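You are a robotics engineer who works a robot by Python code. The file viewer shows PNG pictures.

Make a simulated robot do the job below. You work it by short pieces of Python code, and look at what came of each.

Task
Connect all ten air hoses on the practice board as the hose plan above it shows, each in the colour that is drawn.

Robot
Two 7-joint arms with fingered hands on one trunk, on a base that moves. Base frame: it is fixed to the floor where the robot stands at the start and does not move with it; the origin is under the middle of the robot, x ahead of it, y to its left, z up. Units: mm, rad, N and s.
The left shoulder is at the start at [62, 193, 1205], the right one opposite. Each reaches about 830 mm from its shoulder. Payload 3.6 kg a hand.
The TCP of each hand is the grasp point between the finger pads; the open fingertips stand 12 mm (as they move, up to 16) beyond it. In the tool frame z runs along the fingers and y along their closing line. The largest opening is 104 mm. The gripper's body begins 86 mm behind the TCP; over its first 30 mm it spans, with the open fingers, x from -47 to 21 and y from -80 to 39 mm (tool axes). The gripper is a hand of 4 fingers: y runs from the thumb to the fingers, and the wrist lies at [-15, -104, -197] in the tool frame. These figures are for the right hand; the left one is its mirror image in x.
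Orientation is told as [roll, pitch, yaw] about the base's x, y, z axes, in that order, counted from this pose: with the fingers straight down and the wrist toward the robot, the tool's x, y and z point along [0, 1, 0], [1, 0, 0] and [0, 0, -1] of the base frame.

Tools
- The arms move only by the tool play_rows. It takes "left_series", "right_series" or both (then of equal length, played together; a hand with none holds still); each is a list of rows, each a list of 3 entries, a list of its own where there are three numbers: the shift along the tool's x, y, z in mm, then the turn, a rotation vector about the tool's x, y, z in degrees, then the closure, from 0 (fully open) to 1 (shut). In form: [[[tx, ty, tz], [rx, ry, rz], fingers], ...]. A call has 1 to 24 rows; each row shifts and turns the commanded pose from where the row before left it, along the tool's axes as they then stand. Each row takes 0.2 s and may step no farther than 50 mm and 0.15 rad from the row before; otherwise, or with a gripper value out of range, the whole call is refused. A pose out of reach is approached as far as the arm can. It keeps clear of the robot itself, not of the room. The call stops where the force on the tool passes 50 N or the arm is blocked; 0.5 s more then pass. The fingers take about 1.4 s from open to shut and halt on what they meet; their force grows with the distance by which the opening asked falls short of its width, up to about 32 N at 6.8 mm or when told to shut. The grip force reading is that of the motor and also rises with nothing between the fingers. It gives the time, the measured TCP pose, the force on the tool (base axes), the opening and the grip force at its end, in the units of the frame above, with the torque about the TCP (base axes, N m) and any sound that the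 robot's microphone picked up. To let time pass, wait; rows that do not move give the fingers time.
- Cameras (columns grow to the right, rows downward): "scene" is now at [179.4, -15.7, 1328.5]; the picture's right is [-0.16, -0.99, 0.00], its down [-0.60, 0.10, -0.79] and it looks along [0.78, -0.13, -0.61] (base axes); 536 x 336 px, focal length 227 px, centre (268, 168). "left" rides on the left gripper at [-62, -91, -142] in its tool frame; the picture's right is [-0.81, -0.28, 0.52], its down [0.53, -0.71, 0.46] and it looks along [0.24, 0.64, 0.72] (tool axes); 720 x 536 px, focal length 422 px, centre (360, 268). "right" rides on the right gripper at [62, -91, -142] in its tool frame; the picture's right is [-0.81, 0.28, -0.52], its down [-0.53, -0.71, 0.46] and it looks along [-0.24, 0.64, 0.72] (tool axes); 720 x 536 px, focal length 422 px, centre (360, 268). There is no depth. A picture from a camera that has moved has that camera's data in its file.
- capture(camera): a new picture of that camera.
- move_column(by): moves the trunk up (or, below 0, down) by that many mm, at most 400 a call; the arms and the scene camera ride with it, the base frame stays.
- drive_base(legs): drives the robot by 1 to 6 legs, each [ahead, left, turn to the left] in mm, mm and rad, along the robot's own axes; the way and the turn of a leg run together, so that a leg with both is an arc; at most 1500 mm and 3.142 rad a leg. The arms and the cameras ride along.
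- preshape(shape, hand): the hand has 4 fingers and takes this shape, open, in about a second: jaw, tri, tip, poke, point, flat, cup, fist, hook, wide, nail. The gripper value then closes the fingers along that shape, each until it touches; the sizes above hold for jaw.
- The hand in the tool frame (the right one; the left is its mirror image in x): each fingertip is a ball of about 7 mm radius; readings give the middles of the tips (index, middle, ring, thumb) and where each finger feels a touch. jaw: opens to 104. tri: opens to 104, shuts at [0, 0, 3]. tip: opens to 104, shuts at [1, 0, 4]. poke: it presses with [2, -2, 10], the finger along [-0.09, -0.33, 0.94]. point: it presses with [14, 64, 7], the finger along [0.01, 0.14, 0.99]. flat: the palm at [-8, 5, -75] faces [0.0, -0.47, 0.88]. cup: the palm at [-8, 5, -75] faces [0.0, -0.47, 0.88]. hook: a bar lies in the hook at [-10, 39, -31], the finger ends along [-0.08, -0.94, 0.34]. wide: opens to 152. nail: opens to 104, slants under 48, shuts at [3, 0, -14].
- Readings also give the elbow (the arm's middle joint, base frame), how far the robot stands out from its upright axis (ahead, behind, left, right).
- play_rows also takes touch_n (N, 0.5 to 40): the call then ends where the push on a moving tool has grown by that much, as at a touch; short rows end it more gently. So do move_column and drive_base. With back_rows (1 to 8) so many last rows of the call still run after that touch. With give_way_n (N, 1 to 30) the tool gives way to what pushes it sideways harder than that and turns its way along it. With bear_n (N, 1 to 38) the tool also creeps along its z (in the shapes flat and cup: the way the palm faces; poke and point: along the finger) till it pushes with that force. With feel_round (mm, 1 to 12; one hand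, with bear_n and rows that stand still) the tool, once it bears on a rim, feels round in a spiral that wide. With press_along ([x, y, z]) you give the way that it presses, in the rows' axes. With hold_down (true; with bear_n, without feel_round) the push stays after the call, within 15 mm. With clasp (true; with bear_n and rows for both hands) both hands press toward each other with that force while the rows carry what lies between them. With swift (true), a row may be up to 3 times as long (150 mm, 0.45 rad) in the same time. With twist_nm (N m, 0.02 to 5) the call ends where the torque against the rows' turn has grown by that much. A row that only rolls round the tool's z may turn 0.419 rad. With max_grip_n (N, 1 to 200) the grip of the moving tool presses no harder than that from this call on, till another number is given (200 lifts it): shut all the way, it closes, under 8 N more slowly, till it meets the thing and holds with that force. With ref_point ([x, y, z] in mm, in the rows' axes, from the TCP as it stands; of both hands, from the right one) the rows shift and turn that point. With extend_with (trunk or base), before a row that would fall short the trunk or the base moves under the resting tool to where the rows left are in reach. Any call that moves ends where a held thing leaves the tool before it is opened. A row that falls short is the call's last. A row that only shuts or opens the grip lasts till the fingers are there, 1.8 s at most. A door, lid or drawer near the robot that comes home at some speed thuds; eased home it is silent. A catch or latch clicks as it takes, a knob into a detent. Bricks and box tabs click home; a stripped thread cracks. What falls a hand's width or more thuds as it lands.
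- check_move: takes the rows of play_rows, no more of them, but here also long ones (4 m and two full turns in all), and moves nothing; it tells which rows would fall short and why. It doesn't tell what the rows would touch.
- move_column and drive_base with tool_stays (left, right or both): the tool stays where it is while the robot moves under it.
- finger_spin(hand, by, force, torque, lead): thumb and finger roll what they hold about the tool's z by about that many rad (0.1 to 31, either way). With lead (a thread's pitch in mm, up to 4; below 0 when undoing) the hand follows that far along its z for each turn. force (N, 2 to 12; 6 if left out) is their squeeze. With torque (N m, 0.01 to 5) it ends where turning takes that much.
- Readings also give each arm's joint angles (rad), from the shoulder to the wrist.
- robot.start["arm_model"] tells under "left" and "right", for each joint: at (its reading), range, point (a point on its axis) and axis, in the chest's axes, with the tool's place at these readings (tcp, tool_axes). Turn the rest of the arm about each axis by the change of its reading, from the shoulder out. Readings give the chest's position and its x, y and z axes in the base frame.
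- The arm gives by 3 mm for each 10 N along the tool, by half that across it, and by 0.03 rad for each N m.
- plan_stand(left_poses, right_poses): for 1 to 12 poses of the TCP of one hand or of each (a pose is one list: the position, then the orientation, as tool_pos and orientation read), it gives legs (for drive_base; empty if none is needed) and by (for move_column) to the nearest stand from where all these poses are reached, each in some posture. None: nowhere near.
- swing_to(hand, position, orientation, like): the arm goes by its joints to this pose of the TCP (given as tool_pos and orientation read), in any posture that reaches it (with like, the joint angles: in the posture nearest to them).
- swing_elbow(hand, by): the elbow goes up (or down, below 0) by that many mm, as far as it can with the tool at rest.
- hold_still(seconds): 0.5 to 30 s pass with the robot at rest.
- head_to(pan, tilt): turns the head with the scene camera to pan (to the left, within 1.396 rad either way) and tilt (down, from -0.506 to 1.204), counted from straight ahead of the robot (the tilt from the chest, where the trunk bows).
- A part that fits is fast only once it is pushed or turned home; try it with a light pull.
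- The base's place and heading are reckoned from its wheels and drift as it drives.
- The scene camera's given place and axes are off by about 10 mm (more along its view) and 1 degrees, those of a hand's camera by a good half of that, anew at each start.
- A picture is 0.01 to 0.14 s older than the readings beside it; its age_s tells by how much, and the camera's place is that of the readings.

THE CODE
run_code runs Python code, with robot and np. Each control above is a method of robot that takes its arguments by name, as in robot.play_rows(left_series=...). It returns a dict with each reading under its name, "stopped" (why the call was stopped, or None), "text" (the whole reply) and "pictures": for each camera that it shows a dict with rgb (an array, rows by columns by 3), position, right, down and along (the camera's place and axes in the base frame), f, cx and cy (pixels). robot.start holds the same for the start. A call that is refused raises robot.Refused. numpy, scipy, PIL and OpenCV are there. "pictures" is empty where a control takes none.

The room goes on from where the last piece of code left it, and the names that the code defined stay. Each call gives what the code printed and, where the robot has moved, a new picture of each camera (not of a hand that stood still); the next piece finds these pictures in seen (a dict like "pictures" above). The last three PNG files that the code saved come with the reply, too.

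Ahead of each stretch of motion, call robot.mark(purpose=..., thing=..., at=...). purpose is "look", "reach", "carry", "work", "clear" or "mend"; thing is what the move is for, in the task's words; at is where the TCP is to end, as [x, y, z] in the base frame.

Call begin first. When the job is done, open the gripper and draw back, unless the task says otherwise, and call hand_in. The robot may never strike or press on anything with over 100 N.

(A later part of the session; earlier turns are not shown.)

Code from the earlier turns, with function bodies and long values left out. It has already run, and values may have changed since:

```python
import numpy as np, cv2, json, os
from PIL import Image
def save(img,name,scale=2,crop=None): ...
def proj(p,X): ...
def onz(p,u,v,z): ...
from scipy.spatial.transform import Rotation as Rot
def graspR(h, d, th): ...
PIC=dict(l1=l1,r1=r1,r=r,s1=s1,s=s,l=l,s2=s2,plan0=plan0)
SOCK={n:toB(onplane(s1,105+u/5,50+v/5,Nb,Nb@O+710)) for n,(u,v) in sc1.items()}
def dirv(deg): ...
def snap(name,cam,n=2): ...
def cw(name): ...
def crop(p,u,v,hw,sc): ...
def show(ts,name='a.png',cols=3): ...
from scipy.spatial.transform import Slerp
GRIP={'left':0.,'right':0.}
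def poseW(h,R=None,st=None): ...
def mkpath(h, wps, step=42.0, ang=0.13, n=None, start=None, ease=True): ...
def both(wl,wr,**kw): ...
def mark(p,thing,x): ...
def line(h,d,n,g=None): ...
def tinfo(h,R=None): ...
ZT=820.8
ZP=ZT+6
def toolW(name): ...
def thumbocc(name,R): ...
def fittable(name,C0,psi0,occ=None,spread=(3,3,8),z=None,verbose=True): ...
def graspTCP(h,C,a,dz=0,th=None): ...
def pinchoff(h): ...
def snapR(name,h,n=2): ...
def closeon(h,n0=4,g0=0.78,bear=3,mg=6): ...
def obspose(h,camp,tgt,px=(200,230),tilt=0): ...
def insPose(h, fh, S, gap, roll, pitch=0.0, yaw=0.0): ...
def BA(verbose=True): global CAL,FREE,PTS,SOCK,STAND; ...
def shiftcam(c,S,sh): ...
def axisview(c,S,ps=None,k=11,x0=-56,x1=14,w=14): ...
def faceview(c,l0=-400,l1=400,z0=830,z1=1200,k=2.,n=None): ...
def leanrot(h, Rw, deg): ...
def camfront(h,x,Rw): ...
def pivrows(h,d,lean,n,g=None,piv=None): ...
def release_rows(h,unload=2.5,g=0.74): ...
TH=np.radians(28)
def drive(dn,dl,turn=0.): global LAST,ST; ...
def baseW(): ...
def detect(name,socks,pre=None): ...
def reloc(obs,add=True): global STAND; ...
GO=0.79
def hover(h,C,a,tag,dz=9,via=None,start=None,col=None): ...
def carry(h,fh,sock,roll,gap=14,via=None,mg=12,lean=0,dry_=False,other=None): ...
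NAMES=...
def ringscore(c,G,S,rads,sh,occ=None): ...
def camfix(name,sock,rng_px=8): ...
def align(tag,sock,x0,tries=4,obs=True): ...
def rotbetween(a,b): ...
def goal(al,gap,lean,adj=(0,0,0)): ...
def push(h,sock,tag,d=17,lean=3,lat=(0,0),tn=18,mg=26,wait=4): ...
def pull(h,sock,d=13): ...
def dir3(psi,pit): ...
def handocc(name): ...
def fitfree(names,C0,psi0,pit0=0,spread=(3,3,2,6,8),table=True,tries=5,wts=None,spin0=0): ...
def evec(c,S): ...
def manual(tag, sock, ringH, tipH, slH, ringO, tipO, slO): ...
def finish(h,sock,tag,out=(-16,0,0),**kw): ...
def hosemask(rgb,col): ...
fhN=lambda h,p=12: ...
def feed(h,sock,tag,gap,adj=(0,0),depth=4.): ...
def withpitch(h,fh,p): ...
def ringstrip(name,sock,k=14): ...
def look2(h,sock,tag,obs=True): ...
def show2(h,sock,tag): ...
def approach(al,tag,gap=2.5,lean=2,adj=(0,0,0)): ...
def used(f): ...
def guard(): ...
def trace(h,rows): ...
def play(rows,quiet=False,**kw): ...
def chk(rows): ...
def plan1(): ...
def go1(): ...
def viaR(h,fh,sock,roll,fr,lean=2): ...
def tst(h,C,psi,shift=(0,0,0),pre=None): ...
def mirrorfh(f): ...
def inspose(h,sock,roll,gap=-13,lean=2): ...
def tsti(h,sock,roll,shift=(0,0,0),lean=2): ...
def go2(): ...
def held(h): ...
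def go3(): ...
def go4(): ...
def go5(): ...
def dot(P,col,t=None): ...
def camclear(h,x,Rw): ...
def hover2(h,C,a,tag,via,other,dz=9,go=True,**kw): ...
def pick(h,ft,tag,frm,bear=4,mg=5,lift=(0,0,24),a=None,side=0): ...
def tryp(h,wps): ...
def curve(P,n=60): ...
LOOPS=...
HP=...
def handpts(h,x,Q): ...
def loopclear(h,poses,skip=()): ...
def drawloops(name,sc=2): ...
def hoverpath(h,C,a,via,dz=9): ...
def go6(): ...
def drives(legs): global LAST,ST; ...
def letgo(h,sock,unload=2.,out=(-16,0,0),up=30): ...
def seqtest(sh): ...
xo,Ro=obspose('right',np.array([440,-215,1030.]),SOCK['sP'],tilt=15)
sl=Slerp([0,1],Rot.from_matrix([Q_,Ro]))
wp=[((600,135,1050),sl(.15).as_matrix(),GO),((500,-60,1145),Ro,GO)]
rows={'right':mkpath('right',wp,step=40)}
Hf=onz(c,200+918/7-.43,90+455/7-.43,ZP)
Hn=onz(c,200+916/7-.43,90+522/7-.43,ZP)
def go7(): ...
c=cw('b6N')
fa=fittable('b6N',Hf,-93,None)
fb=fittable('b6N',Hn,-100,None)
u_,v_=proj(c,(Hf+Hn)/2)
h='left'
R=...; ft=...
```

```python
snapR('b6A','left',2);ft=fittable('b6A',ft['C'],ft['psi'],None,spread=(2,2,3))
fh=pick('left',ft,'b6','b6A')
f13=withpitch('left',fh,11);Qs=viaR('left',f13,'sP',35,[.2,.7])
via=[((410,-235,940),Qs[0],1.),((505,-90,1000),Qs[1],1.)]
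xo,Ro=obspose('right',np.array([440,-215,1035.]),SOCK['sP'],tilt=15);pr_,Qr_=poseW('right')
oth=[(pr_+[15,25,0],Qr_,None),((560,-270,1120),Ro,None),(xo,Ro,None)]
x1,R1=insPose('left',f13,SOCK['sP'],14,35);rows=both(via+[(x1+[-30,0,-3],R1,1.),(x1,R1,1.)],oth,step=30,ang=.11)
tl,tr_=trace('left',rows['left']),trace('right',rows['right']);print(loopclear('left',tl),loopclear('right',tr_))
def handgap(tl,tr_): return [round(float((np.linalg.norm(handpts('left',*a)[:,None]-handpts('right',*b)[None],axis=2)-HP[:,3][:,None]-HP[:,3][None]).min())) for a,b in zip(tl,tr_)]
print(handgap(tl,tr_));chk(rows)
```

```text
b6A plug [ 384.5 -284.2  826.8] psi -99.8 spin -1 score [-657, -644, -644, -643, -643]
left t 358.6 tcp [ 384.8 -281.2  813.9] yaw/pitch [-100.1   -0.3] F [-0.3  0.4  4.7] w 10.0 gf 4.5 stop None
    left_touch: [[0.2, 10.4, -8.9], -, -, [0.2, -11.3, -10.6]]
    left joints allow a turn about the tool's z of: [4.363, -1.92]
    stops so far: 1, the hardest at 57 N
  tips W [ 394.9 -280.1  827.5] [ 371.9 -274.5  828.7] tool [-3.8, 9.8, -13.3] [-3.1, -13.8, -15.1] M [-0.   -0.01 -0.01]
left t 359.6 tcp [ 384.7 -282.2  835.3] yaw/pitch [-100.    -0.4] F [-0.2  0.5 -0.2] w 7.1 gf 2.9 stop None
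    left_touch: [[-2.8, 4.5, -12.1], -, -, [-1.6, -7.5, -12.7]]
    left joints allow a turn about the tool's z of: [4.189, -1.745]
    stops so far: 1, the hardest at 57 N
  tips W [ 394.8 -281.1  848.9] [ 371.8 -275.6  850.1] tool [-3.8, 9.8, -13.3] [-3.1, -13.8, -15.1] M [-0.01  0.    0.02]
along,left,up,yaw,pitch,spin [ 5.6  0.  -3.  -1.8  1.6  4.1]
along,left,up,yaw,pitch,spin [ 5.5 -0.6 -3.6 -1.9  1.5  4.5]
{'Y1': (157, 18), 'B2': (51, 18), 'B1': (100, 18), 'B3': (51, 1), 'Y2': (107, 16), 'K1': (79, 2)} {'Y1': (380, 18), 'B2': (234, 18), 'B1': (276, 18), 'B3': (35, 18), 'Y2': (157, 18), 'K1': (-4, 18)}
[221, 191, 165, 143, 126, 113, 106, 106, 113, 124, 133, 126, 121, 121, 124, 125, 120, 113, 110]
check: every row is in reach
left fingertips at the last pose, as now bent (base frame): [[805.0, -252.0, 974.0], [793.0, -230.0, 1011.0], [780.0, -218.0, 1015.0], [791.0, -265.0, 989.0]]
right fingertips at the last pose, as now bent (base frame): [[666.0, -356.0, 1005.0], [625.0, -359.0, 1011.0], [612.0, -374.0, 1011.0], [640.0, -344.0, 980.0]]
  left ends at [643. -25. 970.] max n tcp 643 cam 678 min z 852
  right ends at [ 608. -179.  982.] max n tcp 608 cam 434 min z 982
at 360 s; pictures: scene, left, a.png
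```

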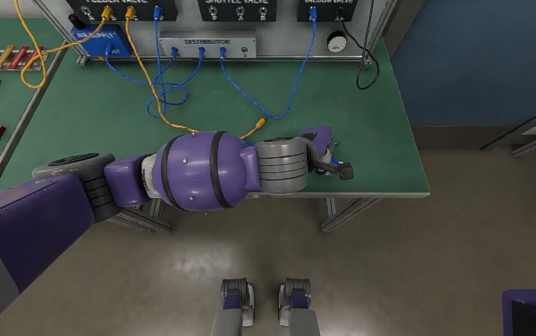

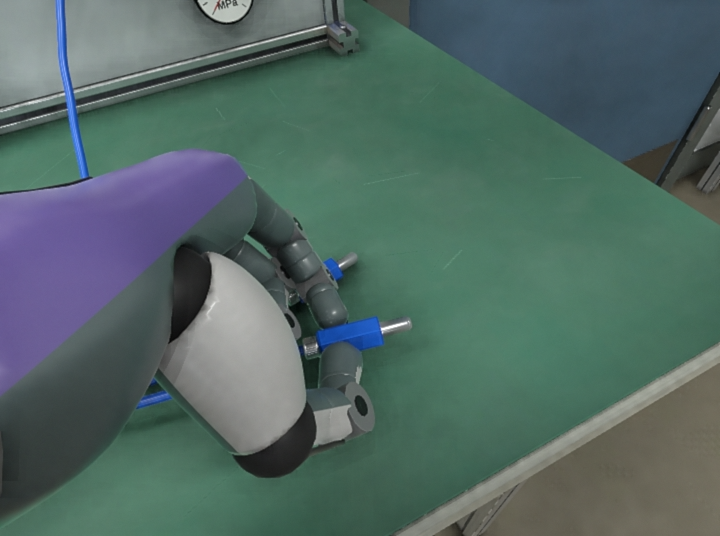

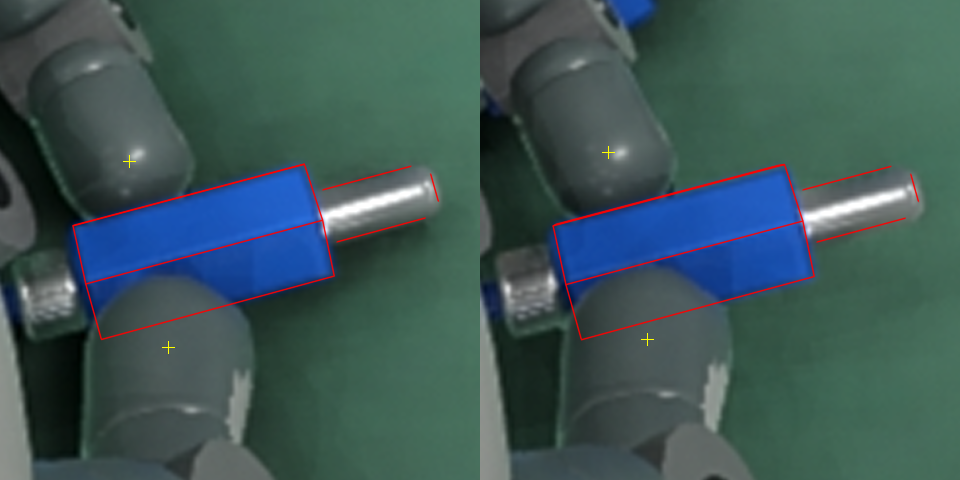

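```python
def padrows(h,rows,n,front=True):
    z=[[[0,0,0],[0,0,0],GRIP[h] if front else rows[-1][2]]]*(n-len(rows));return z+rows if front else rows+z
def carry2(h,fh,sock,roll,via,orows,lean=2,gap=14,mg=6,go=True,lag=0):
    oh='right' if h=='left' else 'left';x1,R1=insPose(h,fh,SOCK[sock],gap,roll);t=x1+R1@fh['tip'];R1=leanrot(h,R1,lean)@R1;x1=t-R1@fh['tip']
    sl=Slerp([0,1],Rot.from_matrix([poseW(h)[1],R1]))
    a=mkpath(h,[(v[0],sl(v[1]).as_matrix(),1.) for v in via]+[(x1+[-28,0,-2],R1,1.),(x1,R1,1.)],step=30,ang=.11);rows={h:a}
    if orows is not None:
        n=max(len(a)+lag,len(orows));rows={h:padrows(h,a,n,False),oh:padrows(oh,orows,n)}
        print('gap',handgap(trace('left',rows['left']),trace('right',rows['right'])))
    for k in rows: print(k,loopclear(k,trace(k,rows[k])))
    print('cam clear at home',camclear(h,x1+[gap+13,0,0],R1))
    if 'every row' not in chk(rows) or not go: return None
    mark('carry','hose plug to '+NAMES[sock],x1+[gap+12,0,0]);R=play(rows,max_grip_n=mg);tinfo(h);return R
xo,Ro=obspose('right',np.array([448,-192,1036.]),SOCK['sP'],tilt=10)
orows=mkpath('right',[((555,-290,1125),Ro,None),(xo,Ro,None)],step=36)
via=[((432,-245,935),.2),((510,-170,990),.55),((580,-70,992),.9)]
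R=carry2('left',f13,'sP',35,via,orows,lag=2,go=False)
```

```text
gap [225, 205, 191, 185, 185, 185, 185, 189, 191, 196, 203, 215, 213, 197, 186, 180, 182, 178, 160, 133, 105, 92]
left {'Y1': (158, 19), 'B2': (52, 19), 'B1': (100, 19), 'B3': (42, 1), 'Y2': (107, 18), 'K1': (74, 1)}
right {'Y1': (363, 21), 'B2': (222, 21), 'B1': (266, 21), 'B3': (48, 21), 'Y2': (160, 21), 'K1': (14, 21)}
cam clear at home 14.5
check: every row is in reach
left fingertips at the last pose, as now bent (base frame): [[804.0, -253.0, 973.0], [791.0, -230.0, 1009.0], [778.0, -218.0, 1013.0], [790.0, -266.0, 989.0]]
right fingertips at the last pose, as now bent (base frame): [[684.0, -351.0, 1011.0], [643.0, -353.0, 1018.0], [630.0, -367.0, 1019.0], [658.0, -340.0, 985.0]]
  left ends at [643. -26. 970.] max n tcp 643 cam 672 min z 851
  right ends at [ 619. -164.  987.] max n tcp 619 cam 442 min z 987
at 360 s; pictures: scene
```

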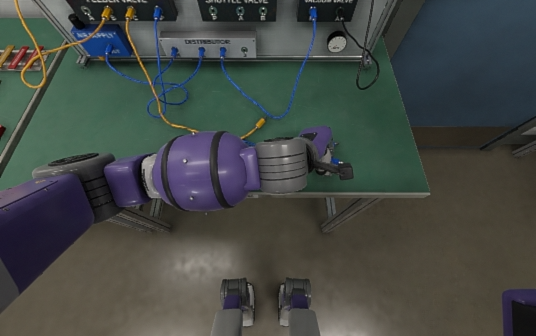

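```python
R=carry2('left',f13,'sP',35,via,orows,lag=0)
if R is not None: show2('left','sP','b6p')
```

```text
gap [225, 205, 191, 185, 185, 185, 185, 189, 191, 196, 187, 167, 151, 142, 137, 133, 126, 124, 104, 92]
left {'Y1': (158, 19), 'B2': (52, 19), 'B1': (100, 19), 'B3': (42, 1), 'Y2': (107, 18), 'K1': (74, 1)}
right {'Y1': (363, 19), 'B2': (222, 19), 'B1': (266, 19), 'B3': (48, 19), 'Y2': (160, 19), 'K1': (14, 19)}
cam clear at home 14.5
check: every row is in reach
left fingertips at the last pose, as now bent (base frame): [[804.0, -253.0, 973.0], [791.0, -230.0, 1009.0], [778.0, -218.0, 1013.0], [790.0, -266.0, 989.0]]
right fingertips at the last pose, as now bent (base frame): [[684.0, -351.0, 1011.0], [643.0, -353.0, 1018.0], [630.0, -367.0, 1019.0], [658.0, -340.0, 985.0]]
  left ends at [643. -26. 970.] max n tcp 643 cam 672 min z 851
  right ends at [ 619. -164.  987.] max n tcp 619 cam 442 min z 987
left t 364.2 tcp [643.5 -24.9 967.6] yaw/pitch [-4.6 -8. ] F [-0.1 -0.4  0.1] w 6.3 gf 2.9 stop None
    left_touch: [[-0.4, 3.4, -8.9], -, -, [-3.1, -8.3, -11.6]]
    left joints allow a turn about the tool's z of: [4.189, -1.047]
    right joints allow a turn about the tool's z of: [2.443, -5.411]
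    stops so far: 1, the hardest at 57 N
right t 364.2 tcp [ 618.7 -164.7  986.8] yaw/pitch [ 98.4 -12. ] F [-0.1  0.   0. ] w 22.4 gf 0.0 stop None
    left joints allow a turn about the tool's z of: [4.189, -1.047]
    right joints allow a turn about the tool's z of: [2.443, -5.411]
    stops so far: 1, the hardest at 57 N
  tips W [642.9  -9.7 974. ] [641.3 -26.6 986.9] tool [-4.1, 8.7, -13.4] [-2.5, -12.5, -14.7] M [-0.01  0.01 -0.01]
at 364 s; pictures: scene, right, left, c.png
```

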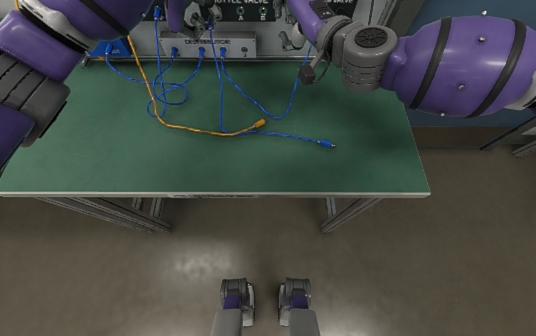

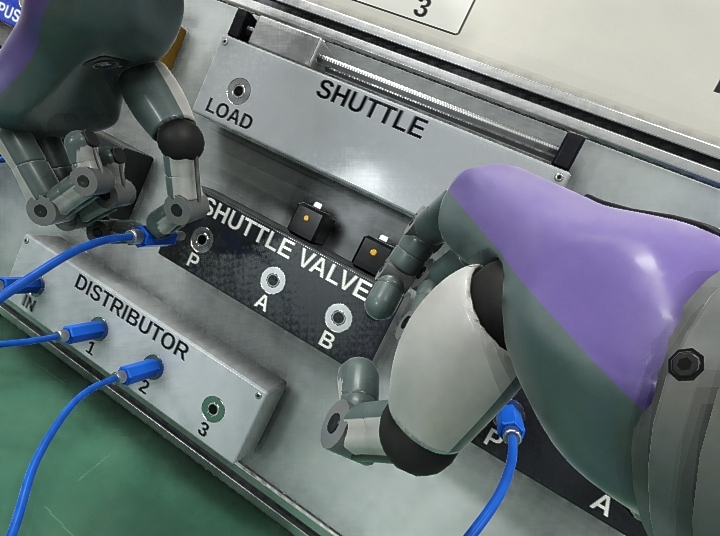

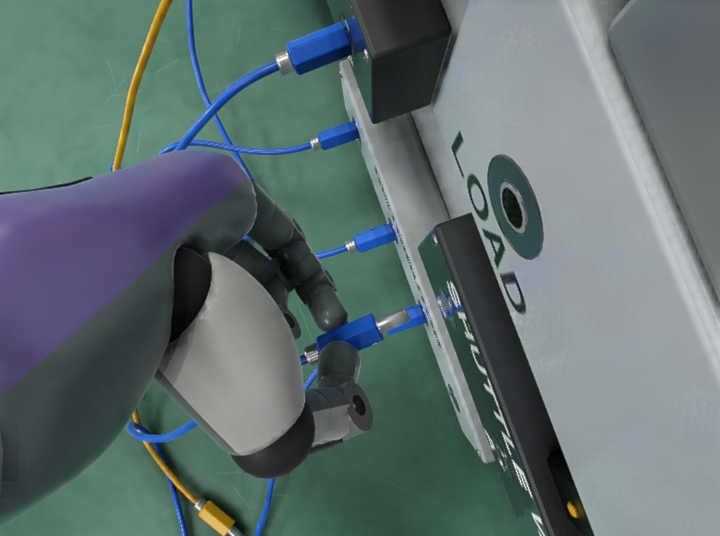

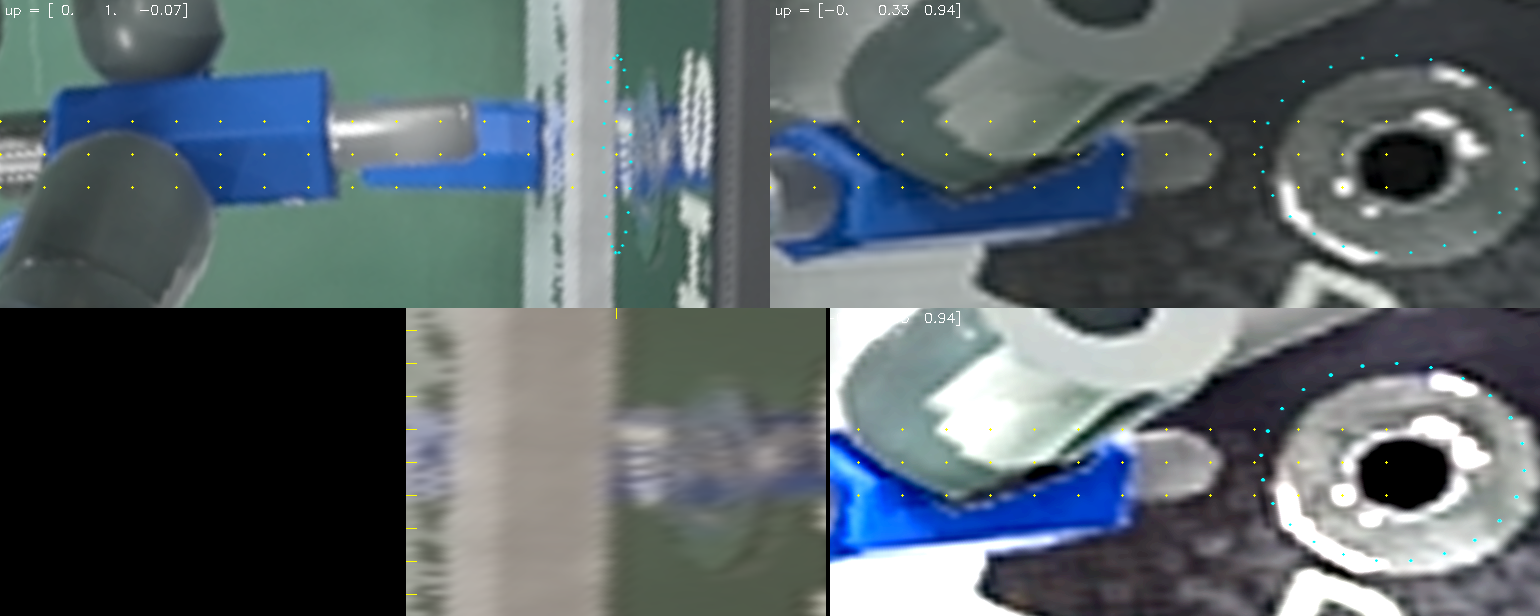

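```python
al=manual('b6p','sP',(651,164.5),(477,128),3.8,(1405,166),(1195,157.5),4.0)
for L in (2,3,4):
    xA,RA=goal(al,2.5,L);print(L,camclear('left',xA,RA),camclear('left',xA+[15.5,0,0],RA))
approach(al,'b6q',lean=3)
show([crop(cw('b6qh'),165,455,75,4),crop(cw('b6ph'),165,455,75,4)],'a.png')
```

```text
tip-S [-15.8   3.3  -0.3] gap by observer 19.1 yaw,pitch [4.  2.8] in hand yaw,pitch [ 0.6 13.7]
2 21.2 12.4
3 22.8 12.8
4 23.5 13.7
cam front at home (np.float64(701.3), array([ -12., 1168.]))
check: every row is in reach
left fingertips at the last pose, as now bent (base frame): [[812.0, -264.0, 975.0], [801.0, -241.0, 1010.0], [788.0, -228.0, 1013.0], [798.0, -275.0, 988.0]]
  left ends at [657. -27. 968.] max n tcp 657 cam 688 min z 968
left t 365.5 tcp [656.4 -25.4 969.9] yaw/pitch [-6.6 -8.3] F [ 0.6  0.3 -0.4] w 6.4 gf 3.2 stop None
    left_touch: [[0.2, 4.3, -8.7], -, -, [-2.5, -8.5, -12.0]]
    left joints allow a turn about the tool's z of: [2.094, -1.047]
    stops so far: 1, the hardest at 57 N
[1.553, 0.387, -0.873, 1.337, 0.813, -1.763, 2.389]
at 366 s; pictures: scene, left, c.png, a.png
```

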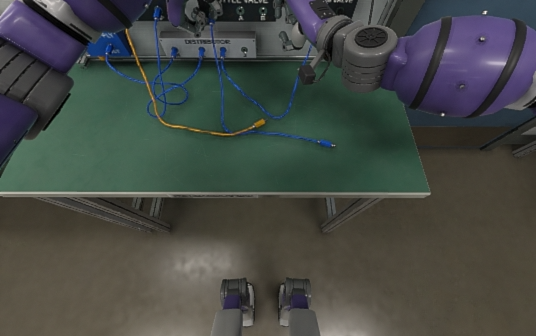

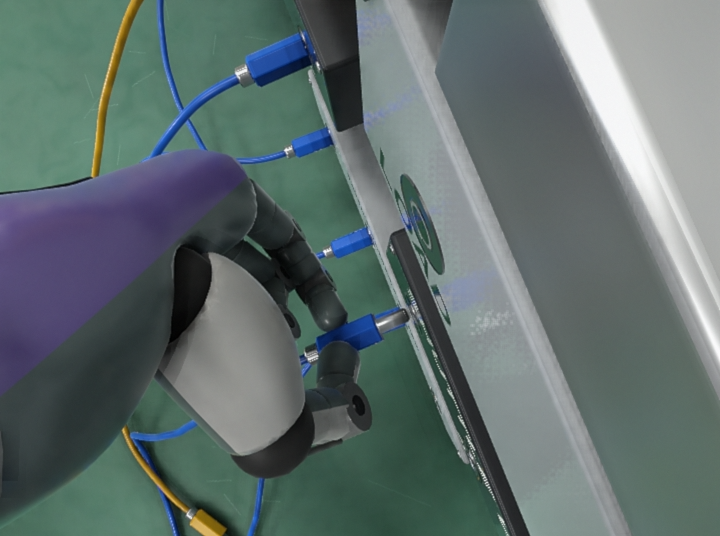

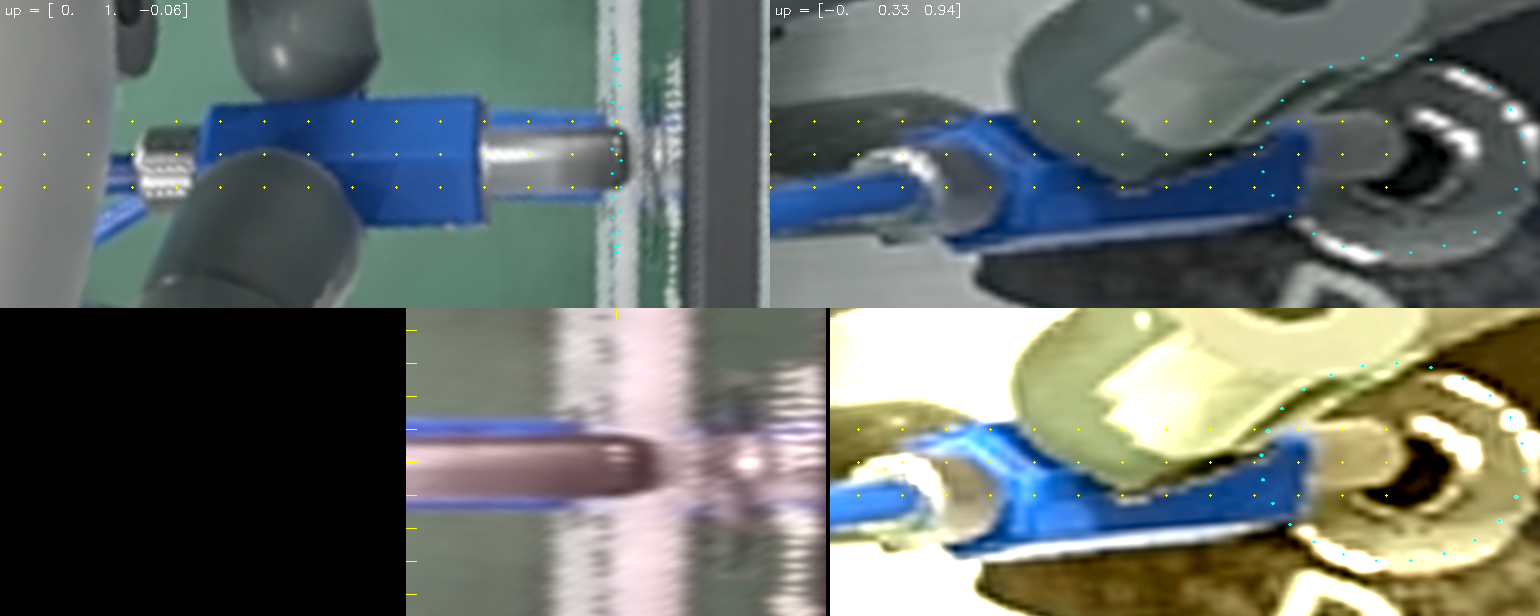

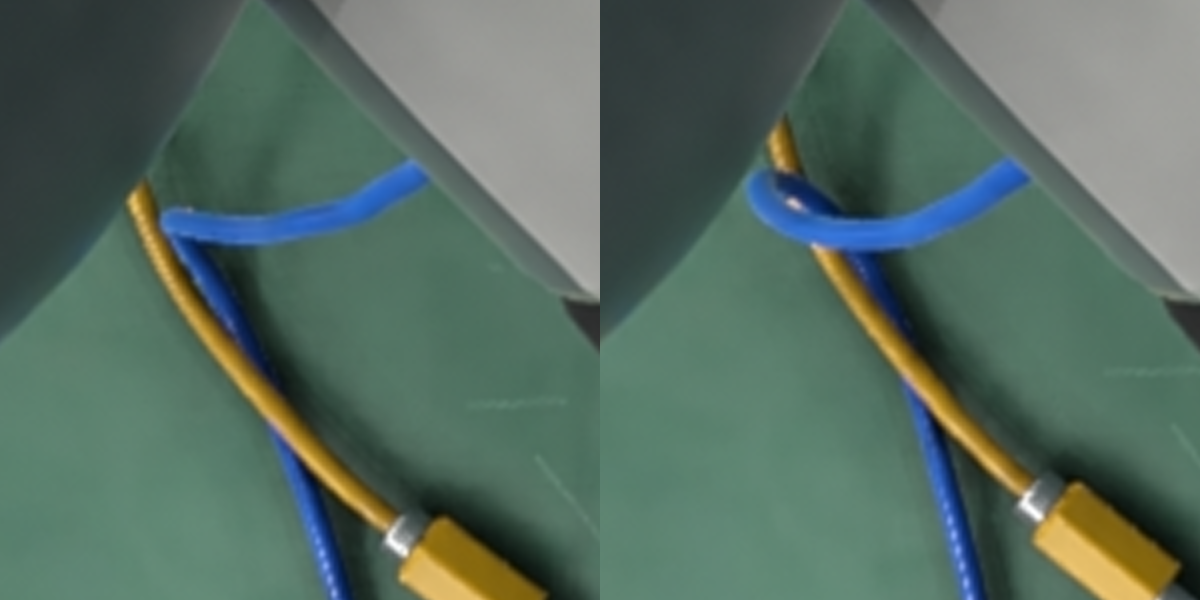

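```python
ims=feed('left','sP','b6r',2.3,(-1.35,-1.5));print(camclear('left',*poseW('left')))
```

```text
left t 367.0 tcp [662.3 -28.9 968.3] yaw/pitch [-6.6 -8.3] F [-2.2 -0.1 -1. ] w 6.4 gf 2.8 stop None
    left_touch: [[-0.6, 3.6, -9.6], -, -, [-1.5, -6.2, -10.6]]
    left joints allow a turn about the tool's z of: [2.094, -1.047]
    stops so far: 1, the hardest at 57 N
  tips W [662.2 -13.7 974.7] [660.1 -30.5 987.6] tool [-4.1, 8.7, -13.4] [-2.5, -12.5, -14.7] M [ 0.01 -0.01  0.03]
16.7
at 367 s; pictures: scene, left, a.png
```

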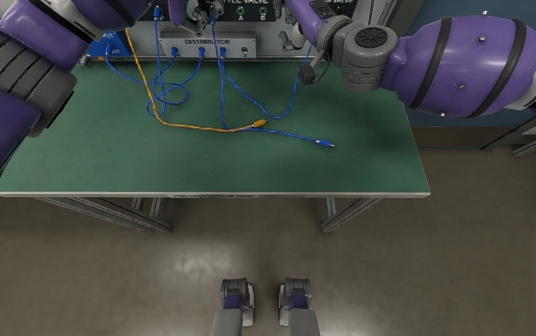

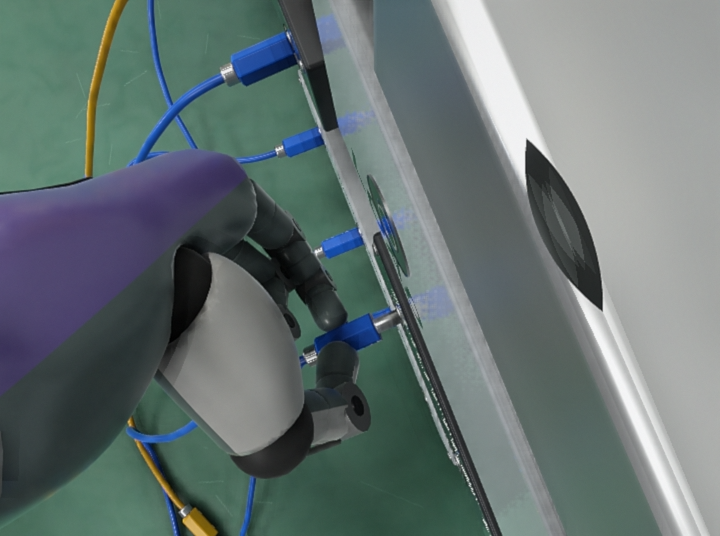

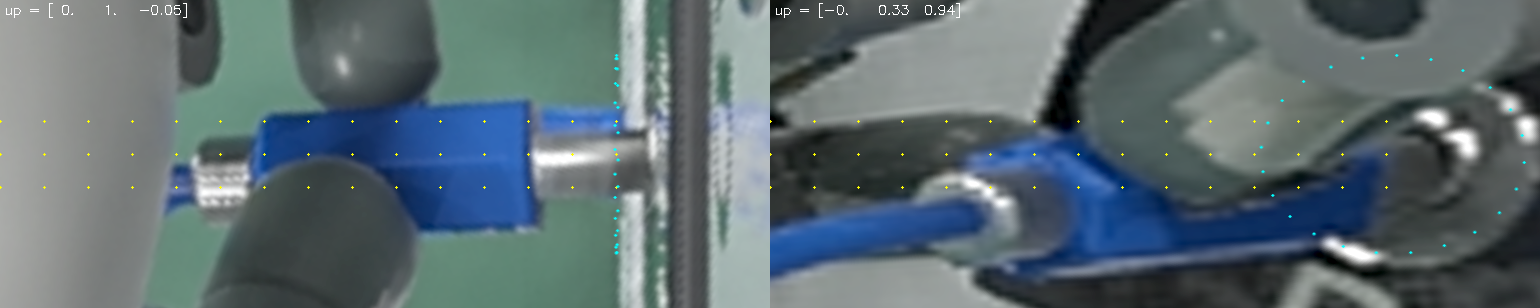

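```python
RELG=0.75
w=finish('left','sP','b6s',out=(-30,0,0),lat=(1.0,1.3),lean=3)
if w is not None:
    rows={'left':mkpath('left',[w])};print([camclear('left',*t) for t in trace('left',rows['left'])])
    play(rows);snap('s25','scene',8);snapR('l38','left',3);snapR('r23','right',3)
    show([crop(cw('l38'),190,440,95,4),crop(cw('s25'),262,120,76,5)],'b.png')
```

```text
left t 370.2 tcp [676.4 -26.3 968.6] yaw/pitch [-5.1 -6.1] F [-10.5   0.2   0.1] w 4.8 gf 26.4 stop None
    left_touch: [[-1.2, 4.1, -9.8], -, -, [-0.2, -8.9, -10.0]]
    left joints allow a turn about the tool's z of: [3.491, -0.873]
    heard: snap
    stops so far: 1, the hardest at 57 N
  tips W [675.1 -11.5 976.3] [669.7 -27.5 987.2] tool [-3.8, 7.6, -14.4] [1.2, -11.8, -15.8] M [-0.   -0.06  0.02]
left t 371.6 tcp [673.2 -27.1 970.7] yaw/pitch [-5.3 -6.1] F [ 4.3 -0.9  0.1] w 4.1 gf 26.0 stop None
    left_touch: [[-2.7, 3.2, -9.0], -, -, [-5.6, -7.5, -8.9]]
    left joints allow a turn about the tool's z of: [3.491, -1.047]
    stops so far: 1, the hardest at 57 N
  hand moved [-3.1 -0.8  2.1]
[45.4]
left t 373.4 tcp [649.9 -10.  994.7] yaw/pitch [-5.1 -6. ] F [-0.4 -0.1  0.5] w 25.2 gf 0.0 stop None
    left joints allow a turn about the tool's z of: [2.094, -1.047]
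    stops so far: 1, the hardest at 57 N
at 373 s; pictures: scene, left, a.png, b.png
```

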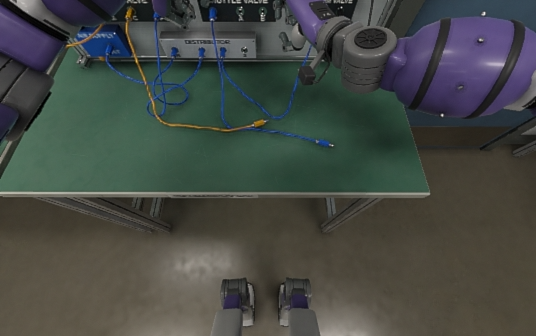

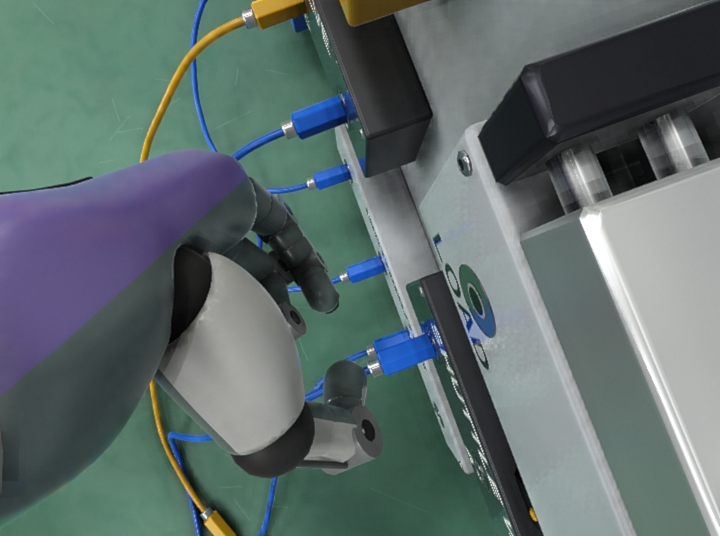

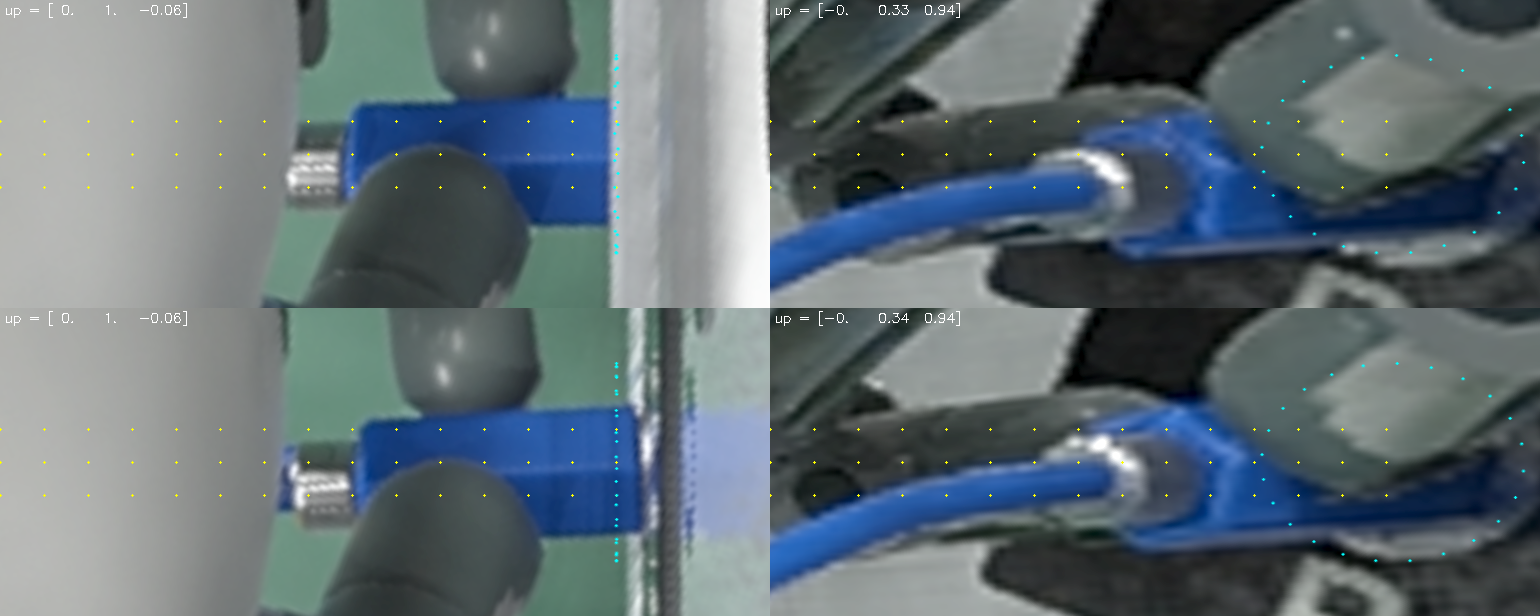

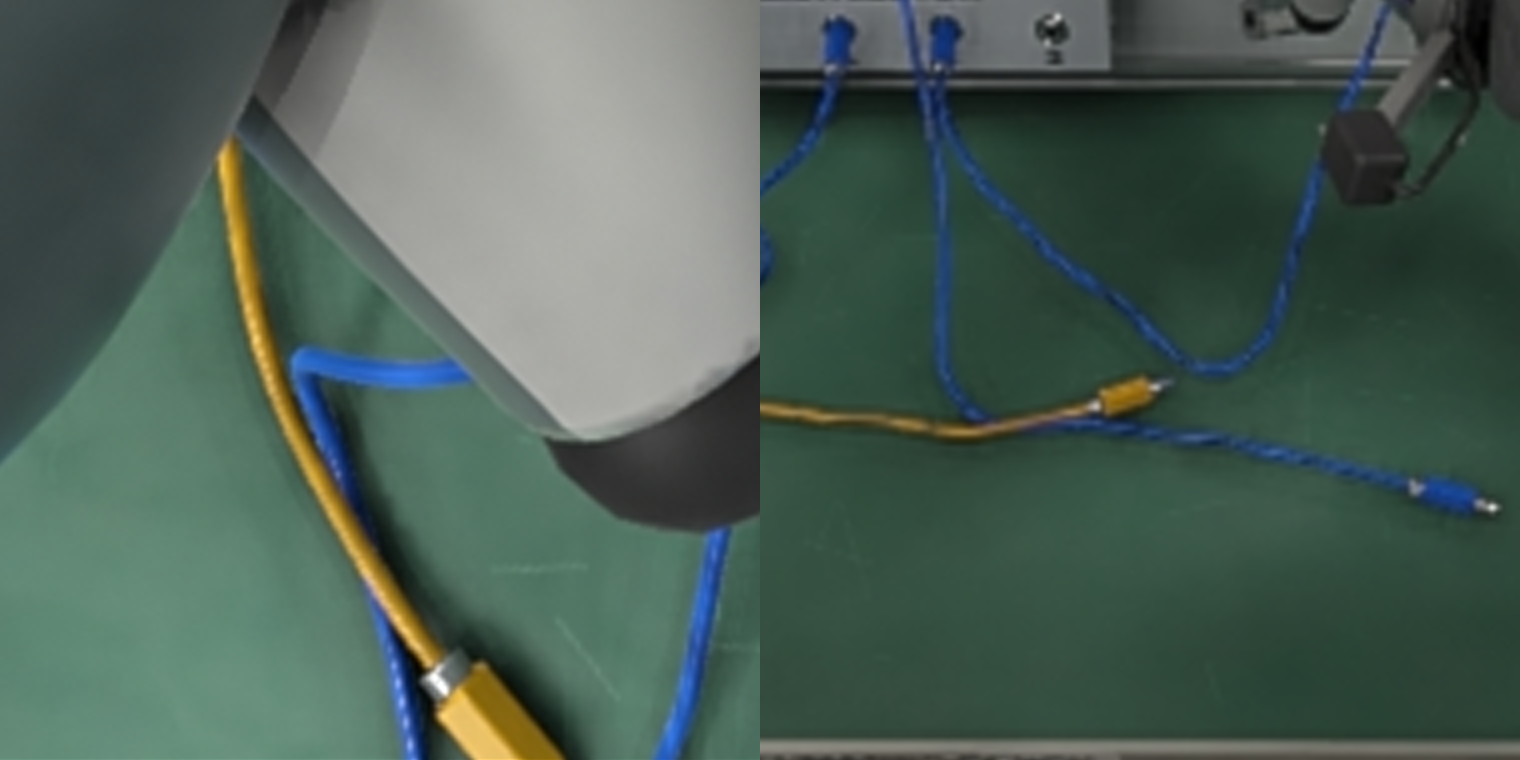

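```python
c=cw('s25');C1=onz(c,262-76+(1127-760)/5,120-76+396/5,ZP);print(C1)
ft2=fittable('l38',onz(cw('l38'),219,527,ZP),-66);print(onz(cw('l38'),197,525,ZT+2.3),onz(cw('l38'),190,500,ZT+2.3))
T4=[onz(c,262-76+(u-760)/5,120-76+v/5,ZT+2.5) for u,v in ((1060,422),(1120,428),(1200,440),(1300,457))];print(np.array(T4).round(0))
LOOPS['B4']=curve([(686,-21,980),(656,-21,980),(600,-24,962),(545,-27,925),(495,-30,880),(472,-35,848),(476,-60,828),(476,-110,824),(466,-180,824),(440,-275,827)])
LOOPS['B3']=curve([(686,-26,883),(656,-26,883),(600,-45,874),(555,-85,862),(520,-130,852),(497,-160,850),(510,-188,868),(550,-205,915),(600,-226,960),(656,-241,980),(686,-241,980)])
LOOPS['Y2']=curve([(686,159,980),(656,159,980),(600,155,962),(540,140,922),(490,115,885),(468,75,865),(462,10,848),(463,-45,835),(482,-95,829),(495,-122,827)])
xo,Ro=obspose('right',np.array([425,-235,1160.]),SOCK['BLUE'],tilt=10);print(xo,loopclear('right',[(xo,Ro)]))
via=[((610,-25,1015),.15),((520,-100,950),.85)]
a=mkpath('left',hoverpath('left',ft2['C'],ft2['a'],via),step=36);b=mkpath('right',[(xo,Ro,None)],step=36)
rows={'left':a,'right':padrows('right',b,len(a),False)};print(handgap(trace('left',a),trace('right',rows['right'])),loopclear('left',trace('left',a)),loopclear('right',trace('right',b)));chk(rows)
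Image.fromarray(np.hstack([drawloops('s25',2)[:536,150:800],drawloops('l38',1)])).save('b.png');show([ft2['img']])
```

```text
[ 497.53 -122.12  826.8 ]
l38 plug [ 495.2 -119.5  826.8] psi -68.6 spin 1 score [-373, -373, -372, -344, -342]
[ 477.61 -112.81  823.1 ] [478.36 -92.61 823.1 ]
[[ 485.  -89.  823.]
 [ 481. -119.  823.]
 [ 474. -158.  823.]
 [ 464. -207.  823.]]
[ 570.26 -138.32 1117.1 ] {'Y1': (379, 0), 'B2': (284, 0), 'B1': (341, 0), 'B3': (149, 0), 'Y2': (268, 0), 'K1': (97, 0), 'B4': (196, 0)}
[99, 84, 78, 70, 51, 55, 63, 73, 77, 86, 97, 119, 146, 155] {'Y1': (156, 0), 'B2': (50, 0), 'B1': (111, 13), 'B3': (1, 13), 'Y2': (9, 13), 'K1': (167, 13), 'B4': (-2, 13)} {'Y1': (363, 0), 'B2': (230, 0), 'B1': (274, 0), 'B3': (43, 0), 'Y2': (175, 0), 'K1': (19, 0), 'B4': (138, 0)}
check: every row is in reach
left fingertips at the last pose, as now bent (base frame): [[643.0, -234.0, 837.0], [630.0, -201.0, 862.0], [634.0, -183.0, 862.0], [605.0, -218.0, 838.0]]
right fingertips at the last pose, as now bent (base frame): [[665.0, -295.0, 1140.0], [629.0, -313.0, 1146.0], [622.0, -332.0, 1147.0], [638.0, -296.0, 1114.0]]
  left ends at [ 496. -118.  824.] max n tcp 636 cam 656 min z 824
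  right ends at [ 570. -138. 1117.] max n tcp 614 cam 440 min z 1004
at 373 s; pictures: scene, b.png, a.png
```

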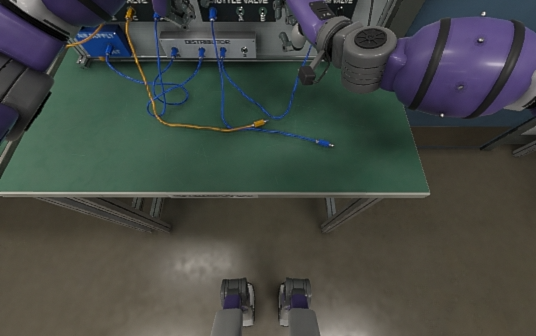

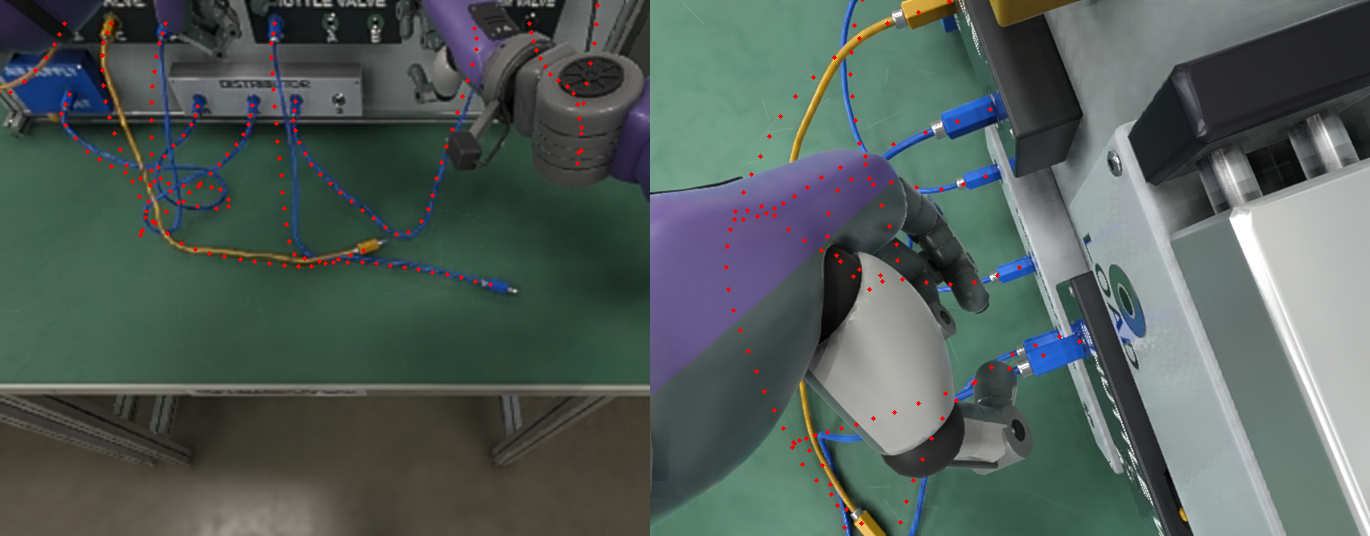

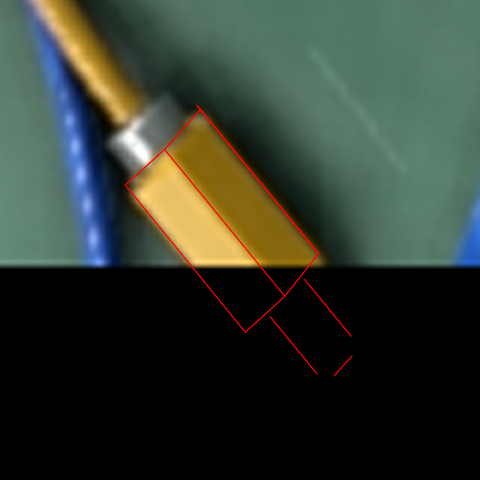

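```python
def go8():
    h='left';Rg=graspR(h,dirv(-90),TH);tb=np.array([0,41.3,2.]);xg=np.array([480,-205,ZT+16])-Rg@tb;p,Q=poseW(h)
    sl=Slerp([0,1],Rot.from_matrix([Q,Rg]))
    a=mkpath(h,[((605,-25,1015),sl(.12).as_matrix(),.7),((480,-140,960),sl(.8).as_matrix(),.4),(xg+[0,0,28],Rg,.33),(xg,Rg,.33)],step=36)
    b=mkpath('right',[(xo,Ro,None)],step=40);rows={'left':a,'right':padrows('right',b,len(a),False)}
    print(handgap(trace('left',a),trace('right',rows['right'])),loopclear('left',trace('left',a)))
    if 'every row' not in chk(rows): return False
    mark('mend','draw the blue strand away from the yellow plug',xg+[-65,0,-7])
    R=play(rows);tinfo(h);snapR('y3N',h,2);return True
if go8():
    c=cw('y3N');show([drawloops('y3N',1)],'b.png')
    print([proj(c,P).round(0) for P in T4])
```

```text
[99, 85, 80, 81, 66, 70, 76, 83, 90, 85, 76, 70, 77, 101, 129, 144] {'Y1': (156, 0), 'B2': (50, 0), 'B1': (124, 0), 'B3': (8, 15), 'Y2': (39, 15), 'K1': (134, 13), 'B4': (18, 15)}
check: every row is in reach
left fingertips at the last pose, as now bent (base frame): [[539.0, -265.0, 852.0], [539.0, -230.0, 876.0], [550.0, -214.0, 877.0], [510.0, -237.0, 852.0]]
right fingertips at the last pose, as now bent (base frame): [[665.0, -295.0, 1140.0], [629.0, -313.0, 1146.0], [622.0, -332.0, 1147.0], [638.0, -296.0, 1114.0]]
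  left ends at [ 439. -204.  839.] max n tcp 634 cam 654 min z 839
  right ends at [ 570. -138. 1117.] max n tcp 614 cam 440 min z 1004
left t 377.0 tcp [ 438.1 -202.7  838.8] yaw/pitch [-89.8  -0.2] F [0.1 0.9 0. ] w 70.2 gf 0.1 stop None
    left joints allow a turn about the tool's z of: [6.109, -1.745]
    right joints allow a turn about the tool's z of: [2.618, -6.283]
    stops so far: 1, the hardest at 57 N
right t 377.0 tcp [ 568.3 -136.8 1116.8] yaw/pitch [122.  -10.7] F [-0.1 -0.2 -0.3] w 22.4 gf 0.1 stop None
    left joints allow a turn about the tool's z of: [6.109, -1.745]
    right joints allow a turn about the tool's z of: [2.618, -6.283]
    stops so far: 1, the hardest at 57 N
  tips W [ 480.5 -204.4  836.3] [ 395.  -204.3  837. ] tool [-0.6, 42.4, 2.9] [-0.4, -43.1, 2.5] M [ 0.03  0.01 -0.02]
[array([105., 348.]), array([166., 338.]), array([246., 328.]), array([346., 319.])]
at 377 s; pictures: scene, right, left, b.png
```

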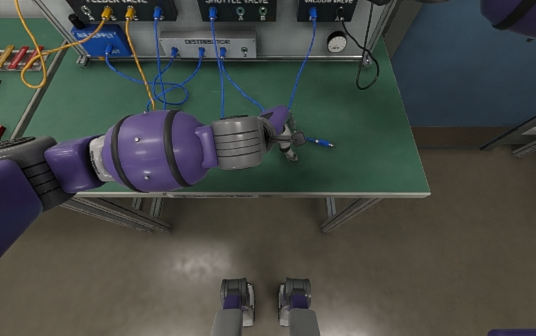

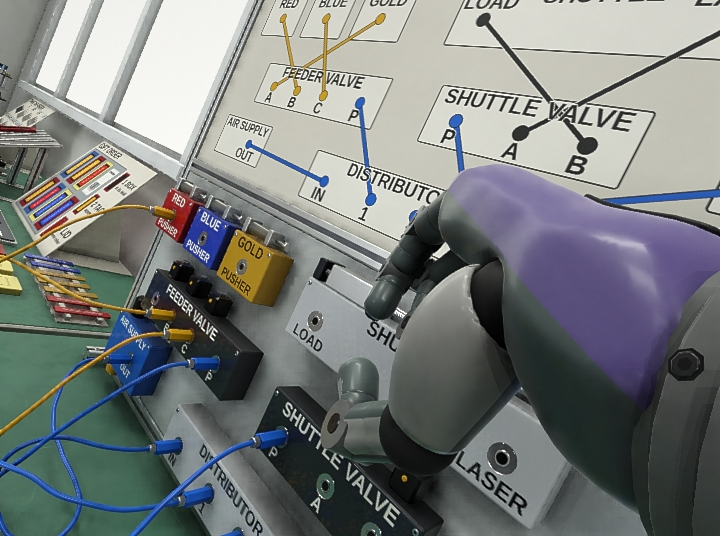

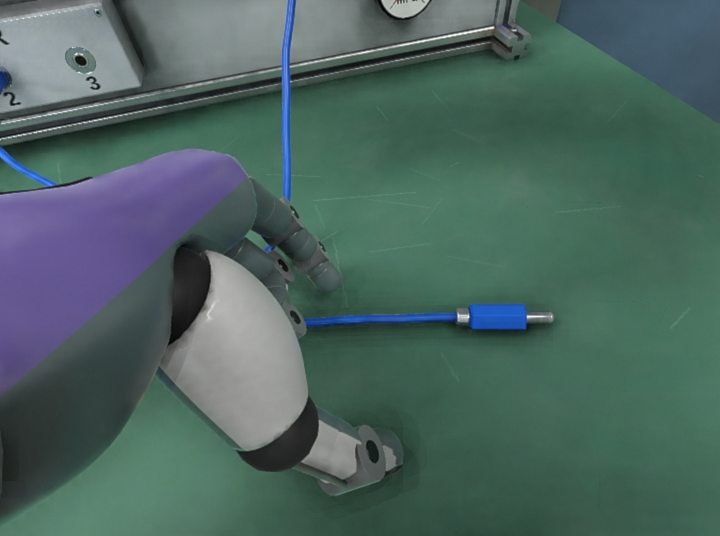

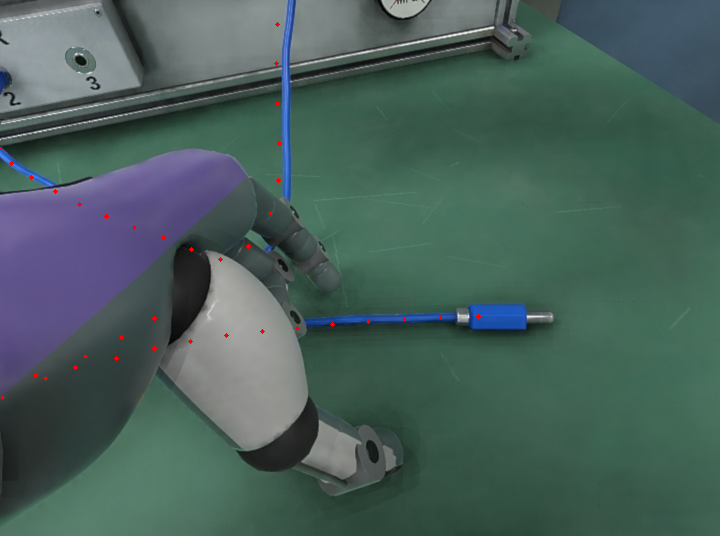

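```python
h='left';p_,Q_=poseW(h)
R=play({h:mkpath(h,[(p_+[-5,0,-7.3],Q_,.33),(p_+[-35,0,-7.3],Q_,.33),(p_+[-68,0,-7.3],Q_,.33)],step=11)});tinfo(h);snapR('y3O',h,2);snap('s26','scene',3)
p_,Q_=poseW(h);mark('reach','second plug of the yellow hose',ft2['C'])
xg_,Rg_=graspTCP(h,ft2['C'],ft2['a'],9);Qm_=Slerp([0,1],Rot.from_matrix([Q_,Rg_]))(.7).as_matrix()
ft=hover(h,ft2['C'],ft2['a'],'y3A',via=[(p_+[6,4,24],Q_,.5),((462,-140,858),Qm_,GO)])
```

```text
left t 379.1 tcp [ 371.9 -203.9  831.5] yaw/pitch [-89.7  -0.2] F [0.9 0.3 1.1] w 70.2 gf 0.1 stop None
    left_touch: [-, -, -, [4.4, -46.0, 10.3]]
    left joints allow a turn about the tool's z of: [6.109, -1.396]
    stops so far: 1, the hardest at 57 N
  tips W [ 414.3 -205.5  829. ] [ 328.8 -205.7  829.7] tool [-0.6, 42.4, 2.9] [-0.4, -43.1, 2.5] M [-0.01  0.04  0.  ]
check: every row is in reach
left fingertips at the last pose, as now bent (base frame): [[660.0, -248.0, 822.0], [629.0, -201.0, 862.0], [634.0, -183.0, 862.0], [582.0, -215.0, 823.0]]
  left ends at [ 496. -118.  824.] max n tcp 496 cam 410 min z 824
left t 381.8 tcp [ 493.9 -117.8  824.1] yaw/pitch [-68.9   0.1] F [-0.4  0.7 -0.2] w 19.1 gf 0.2 stop None
    left joints allow a turn about the tool's z of: [6.109, -1.745]
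    stops so far: 1, the hardest at 57 N
y3A plug [ 499.4 -117.9  826.8] psi -81.3 spin 4 score [-729, -727, -685, -684, -684]
at 382 s; pictures: scene, left, a.png
```

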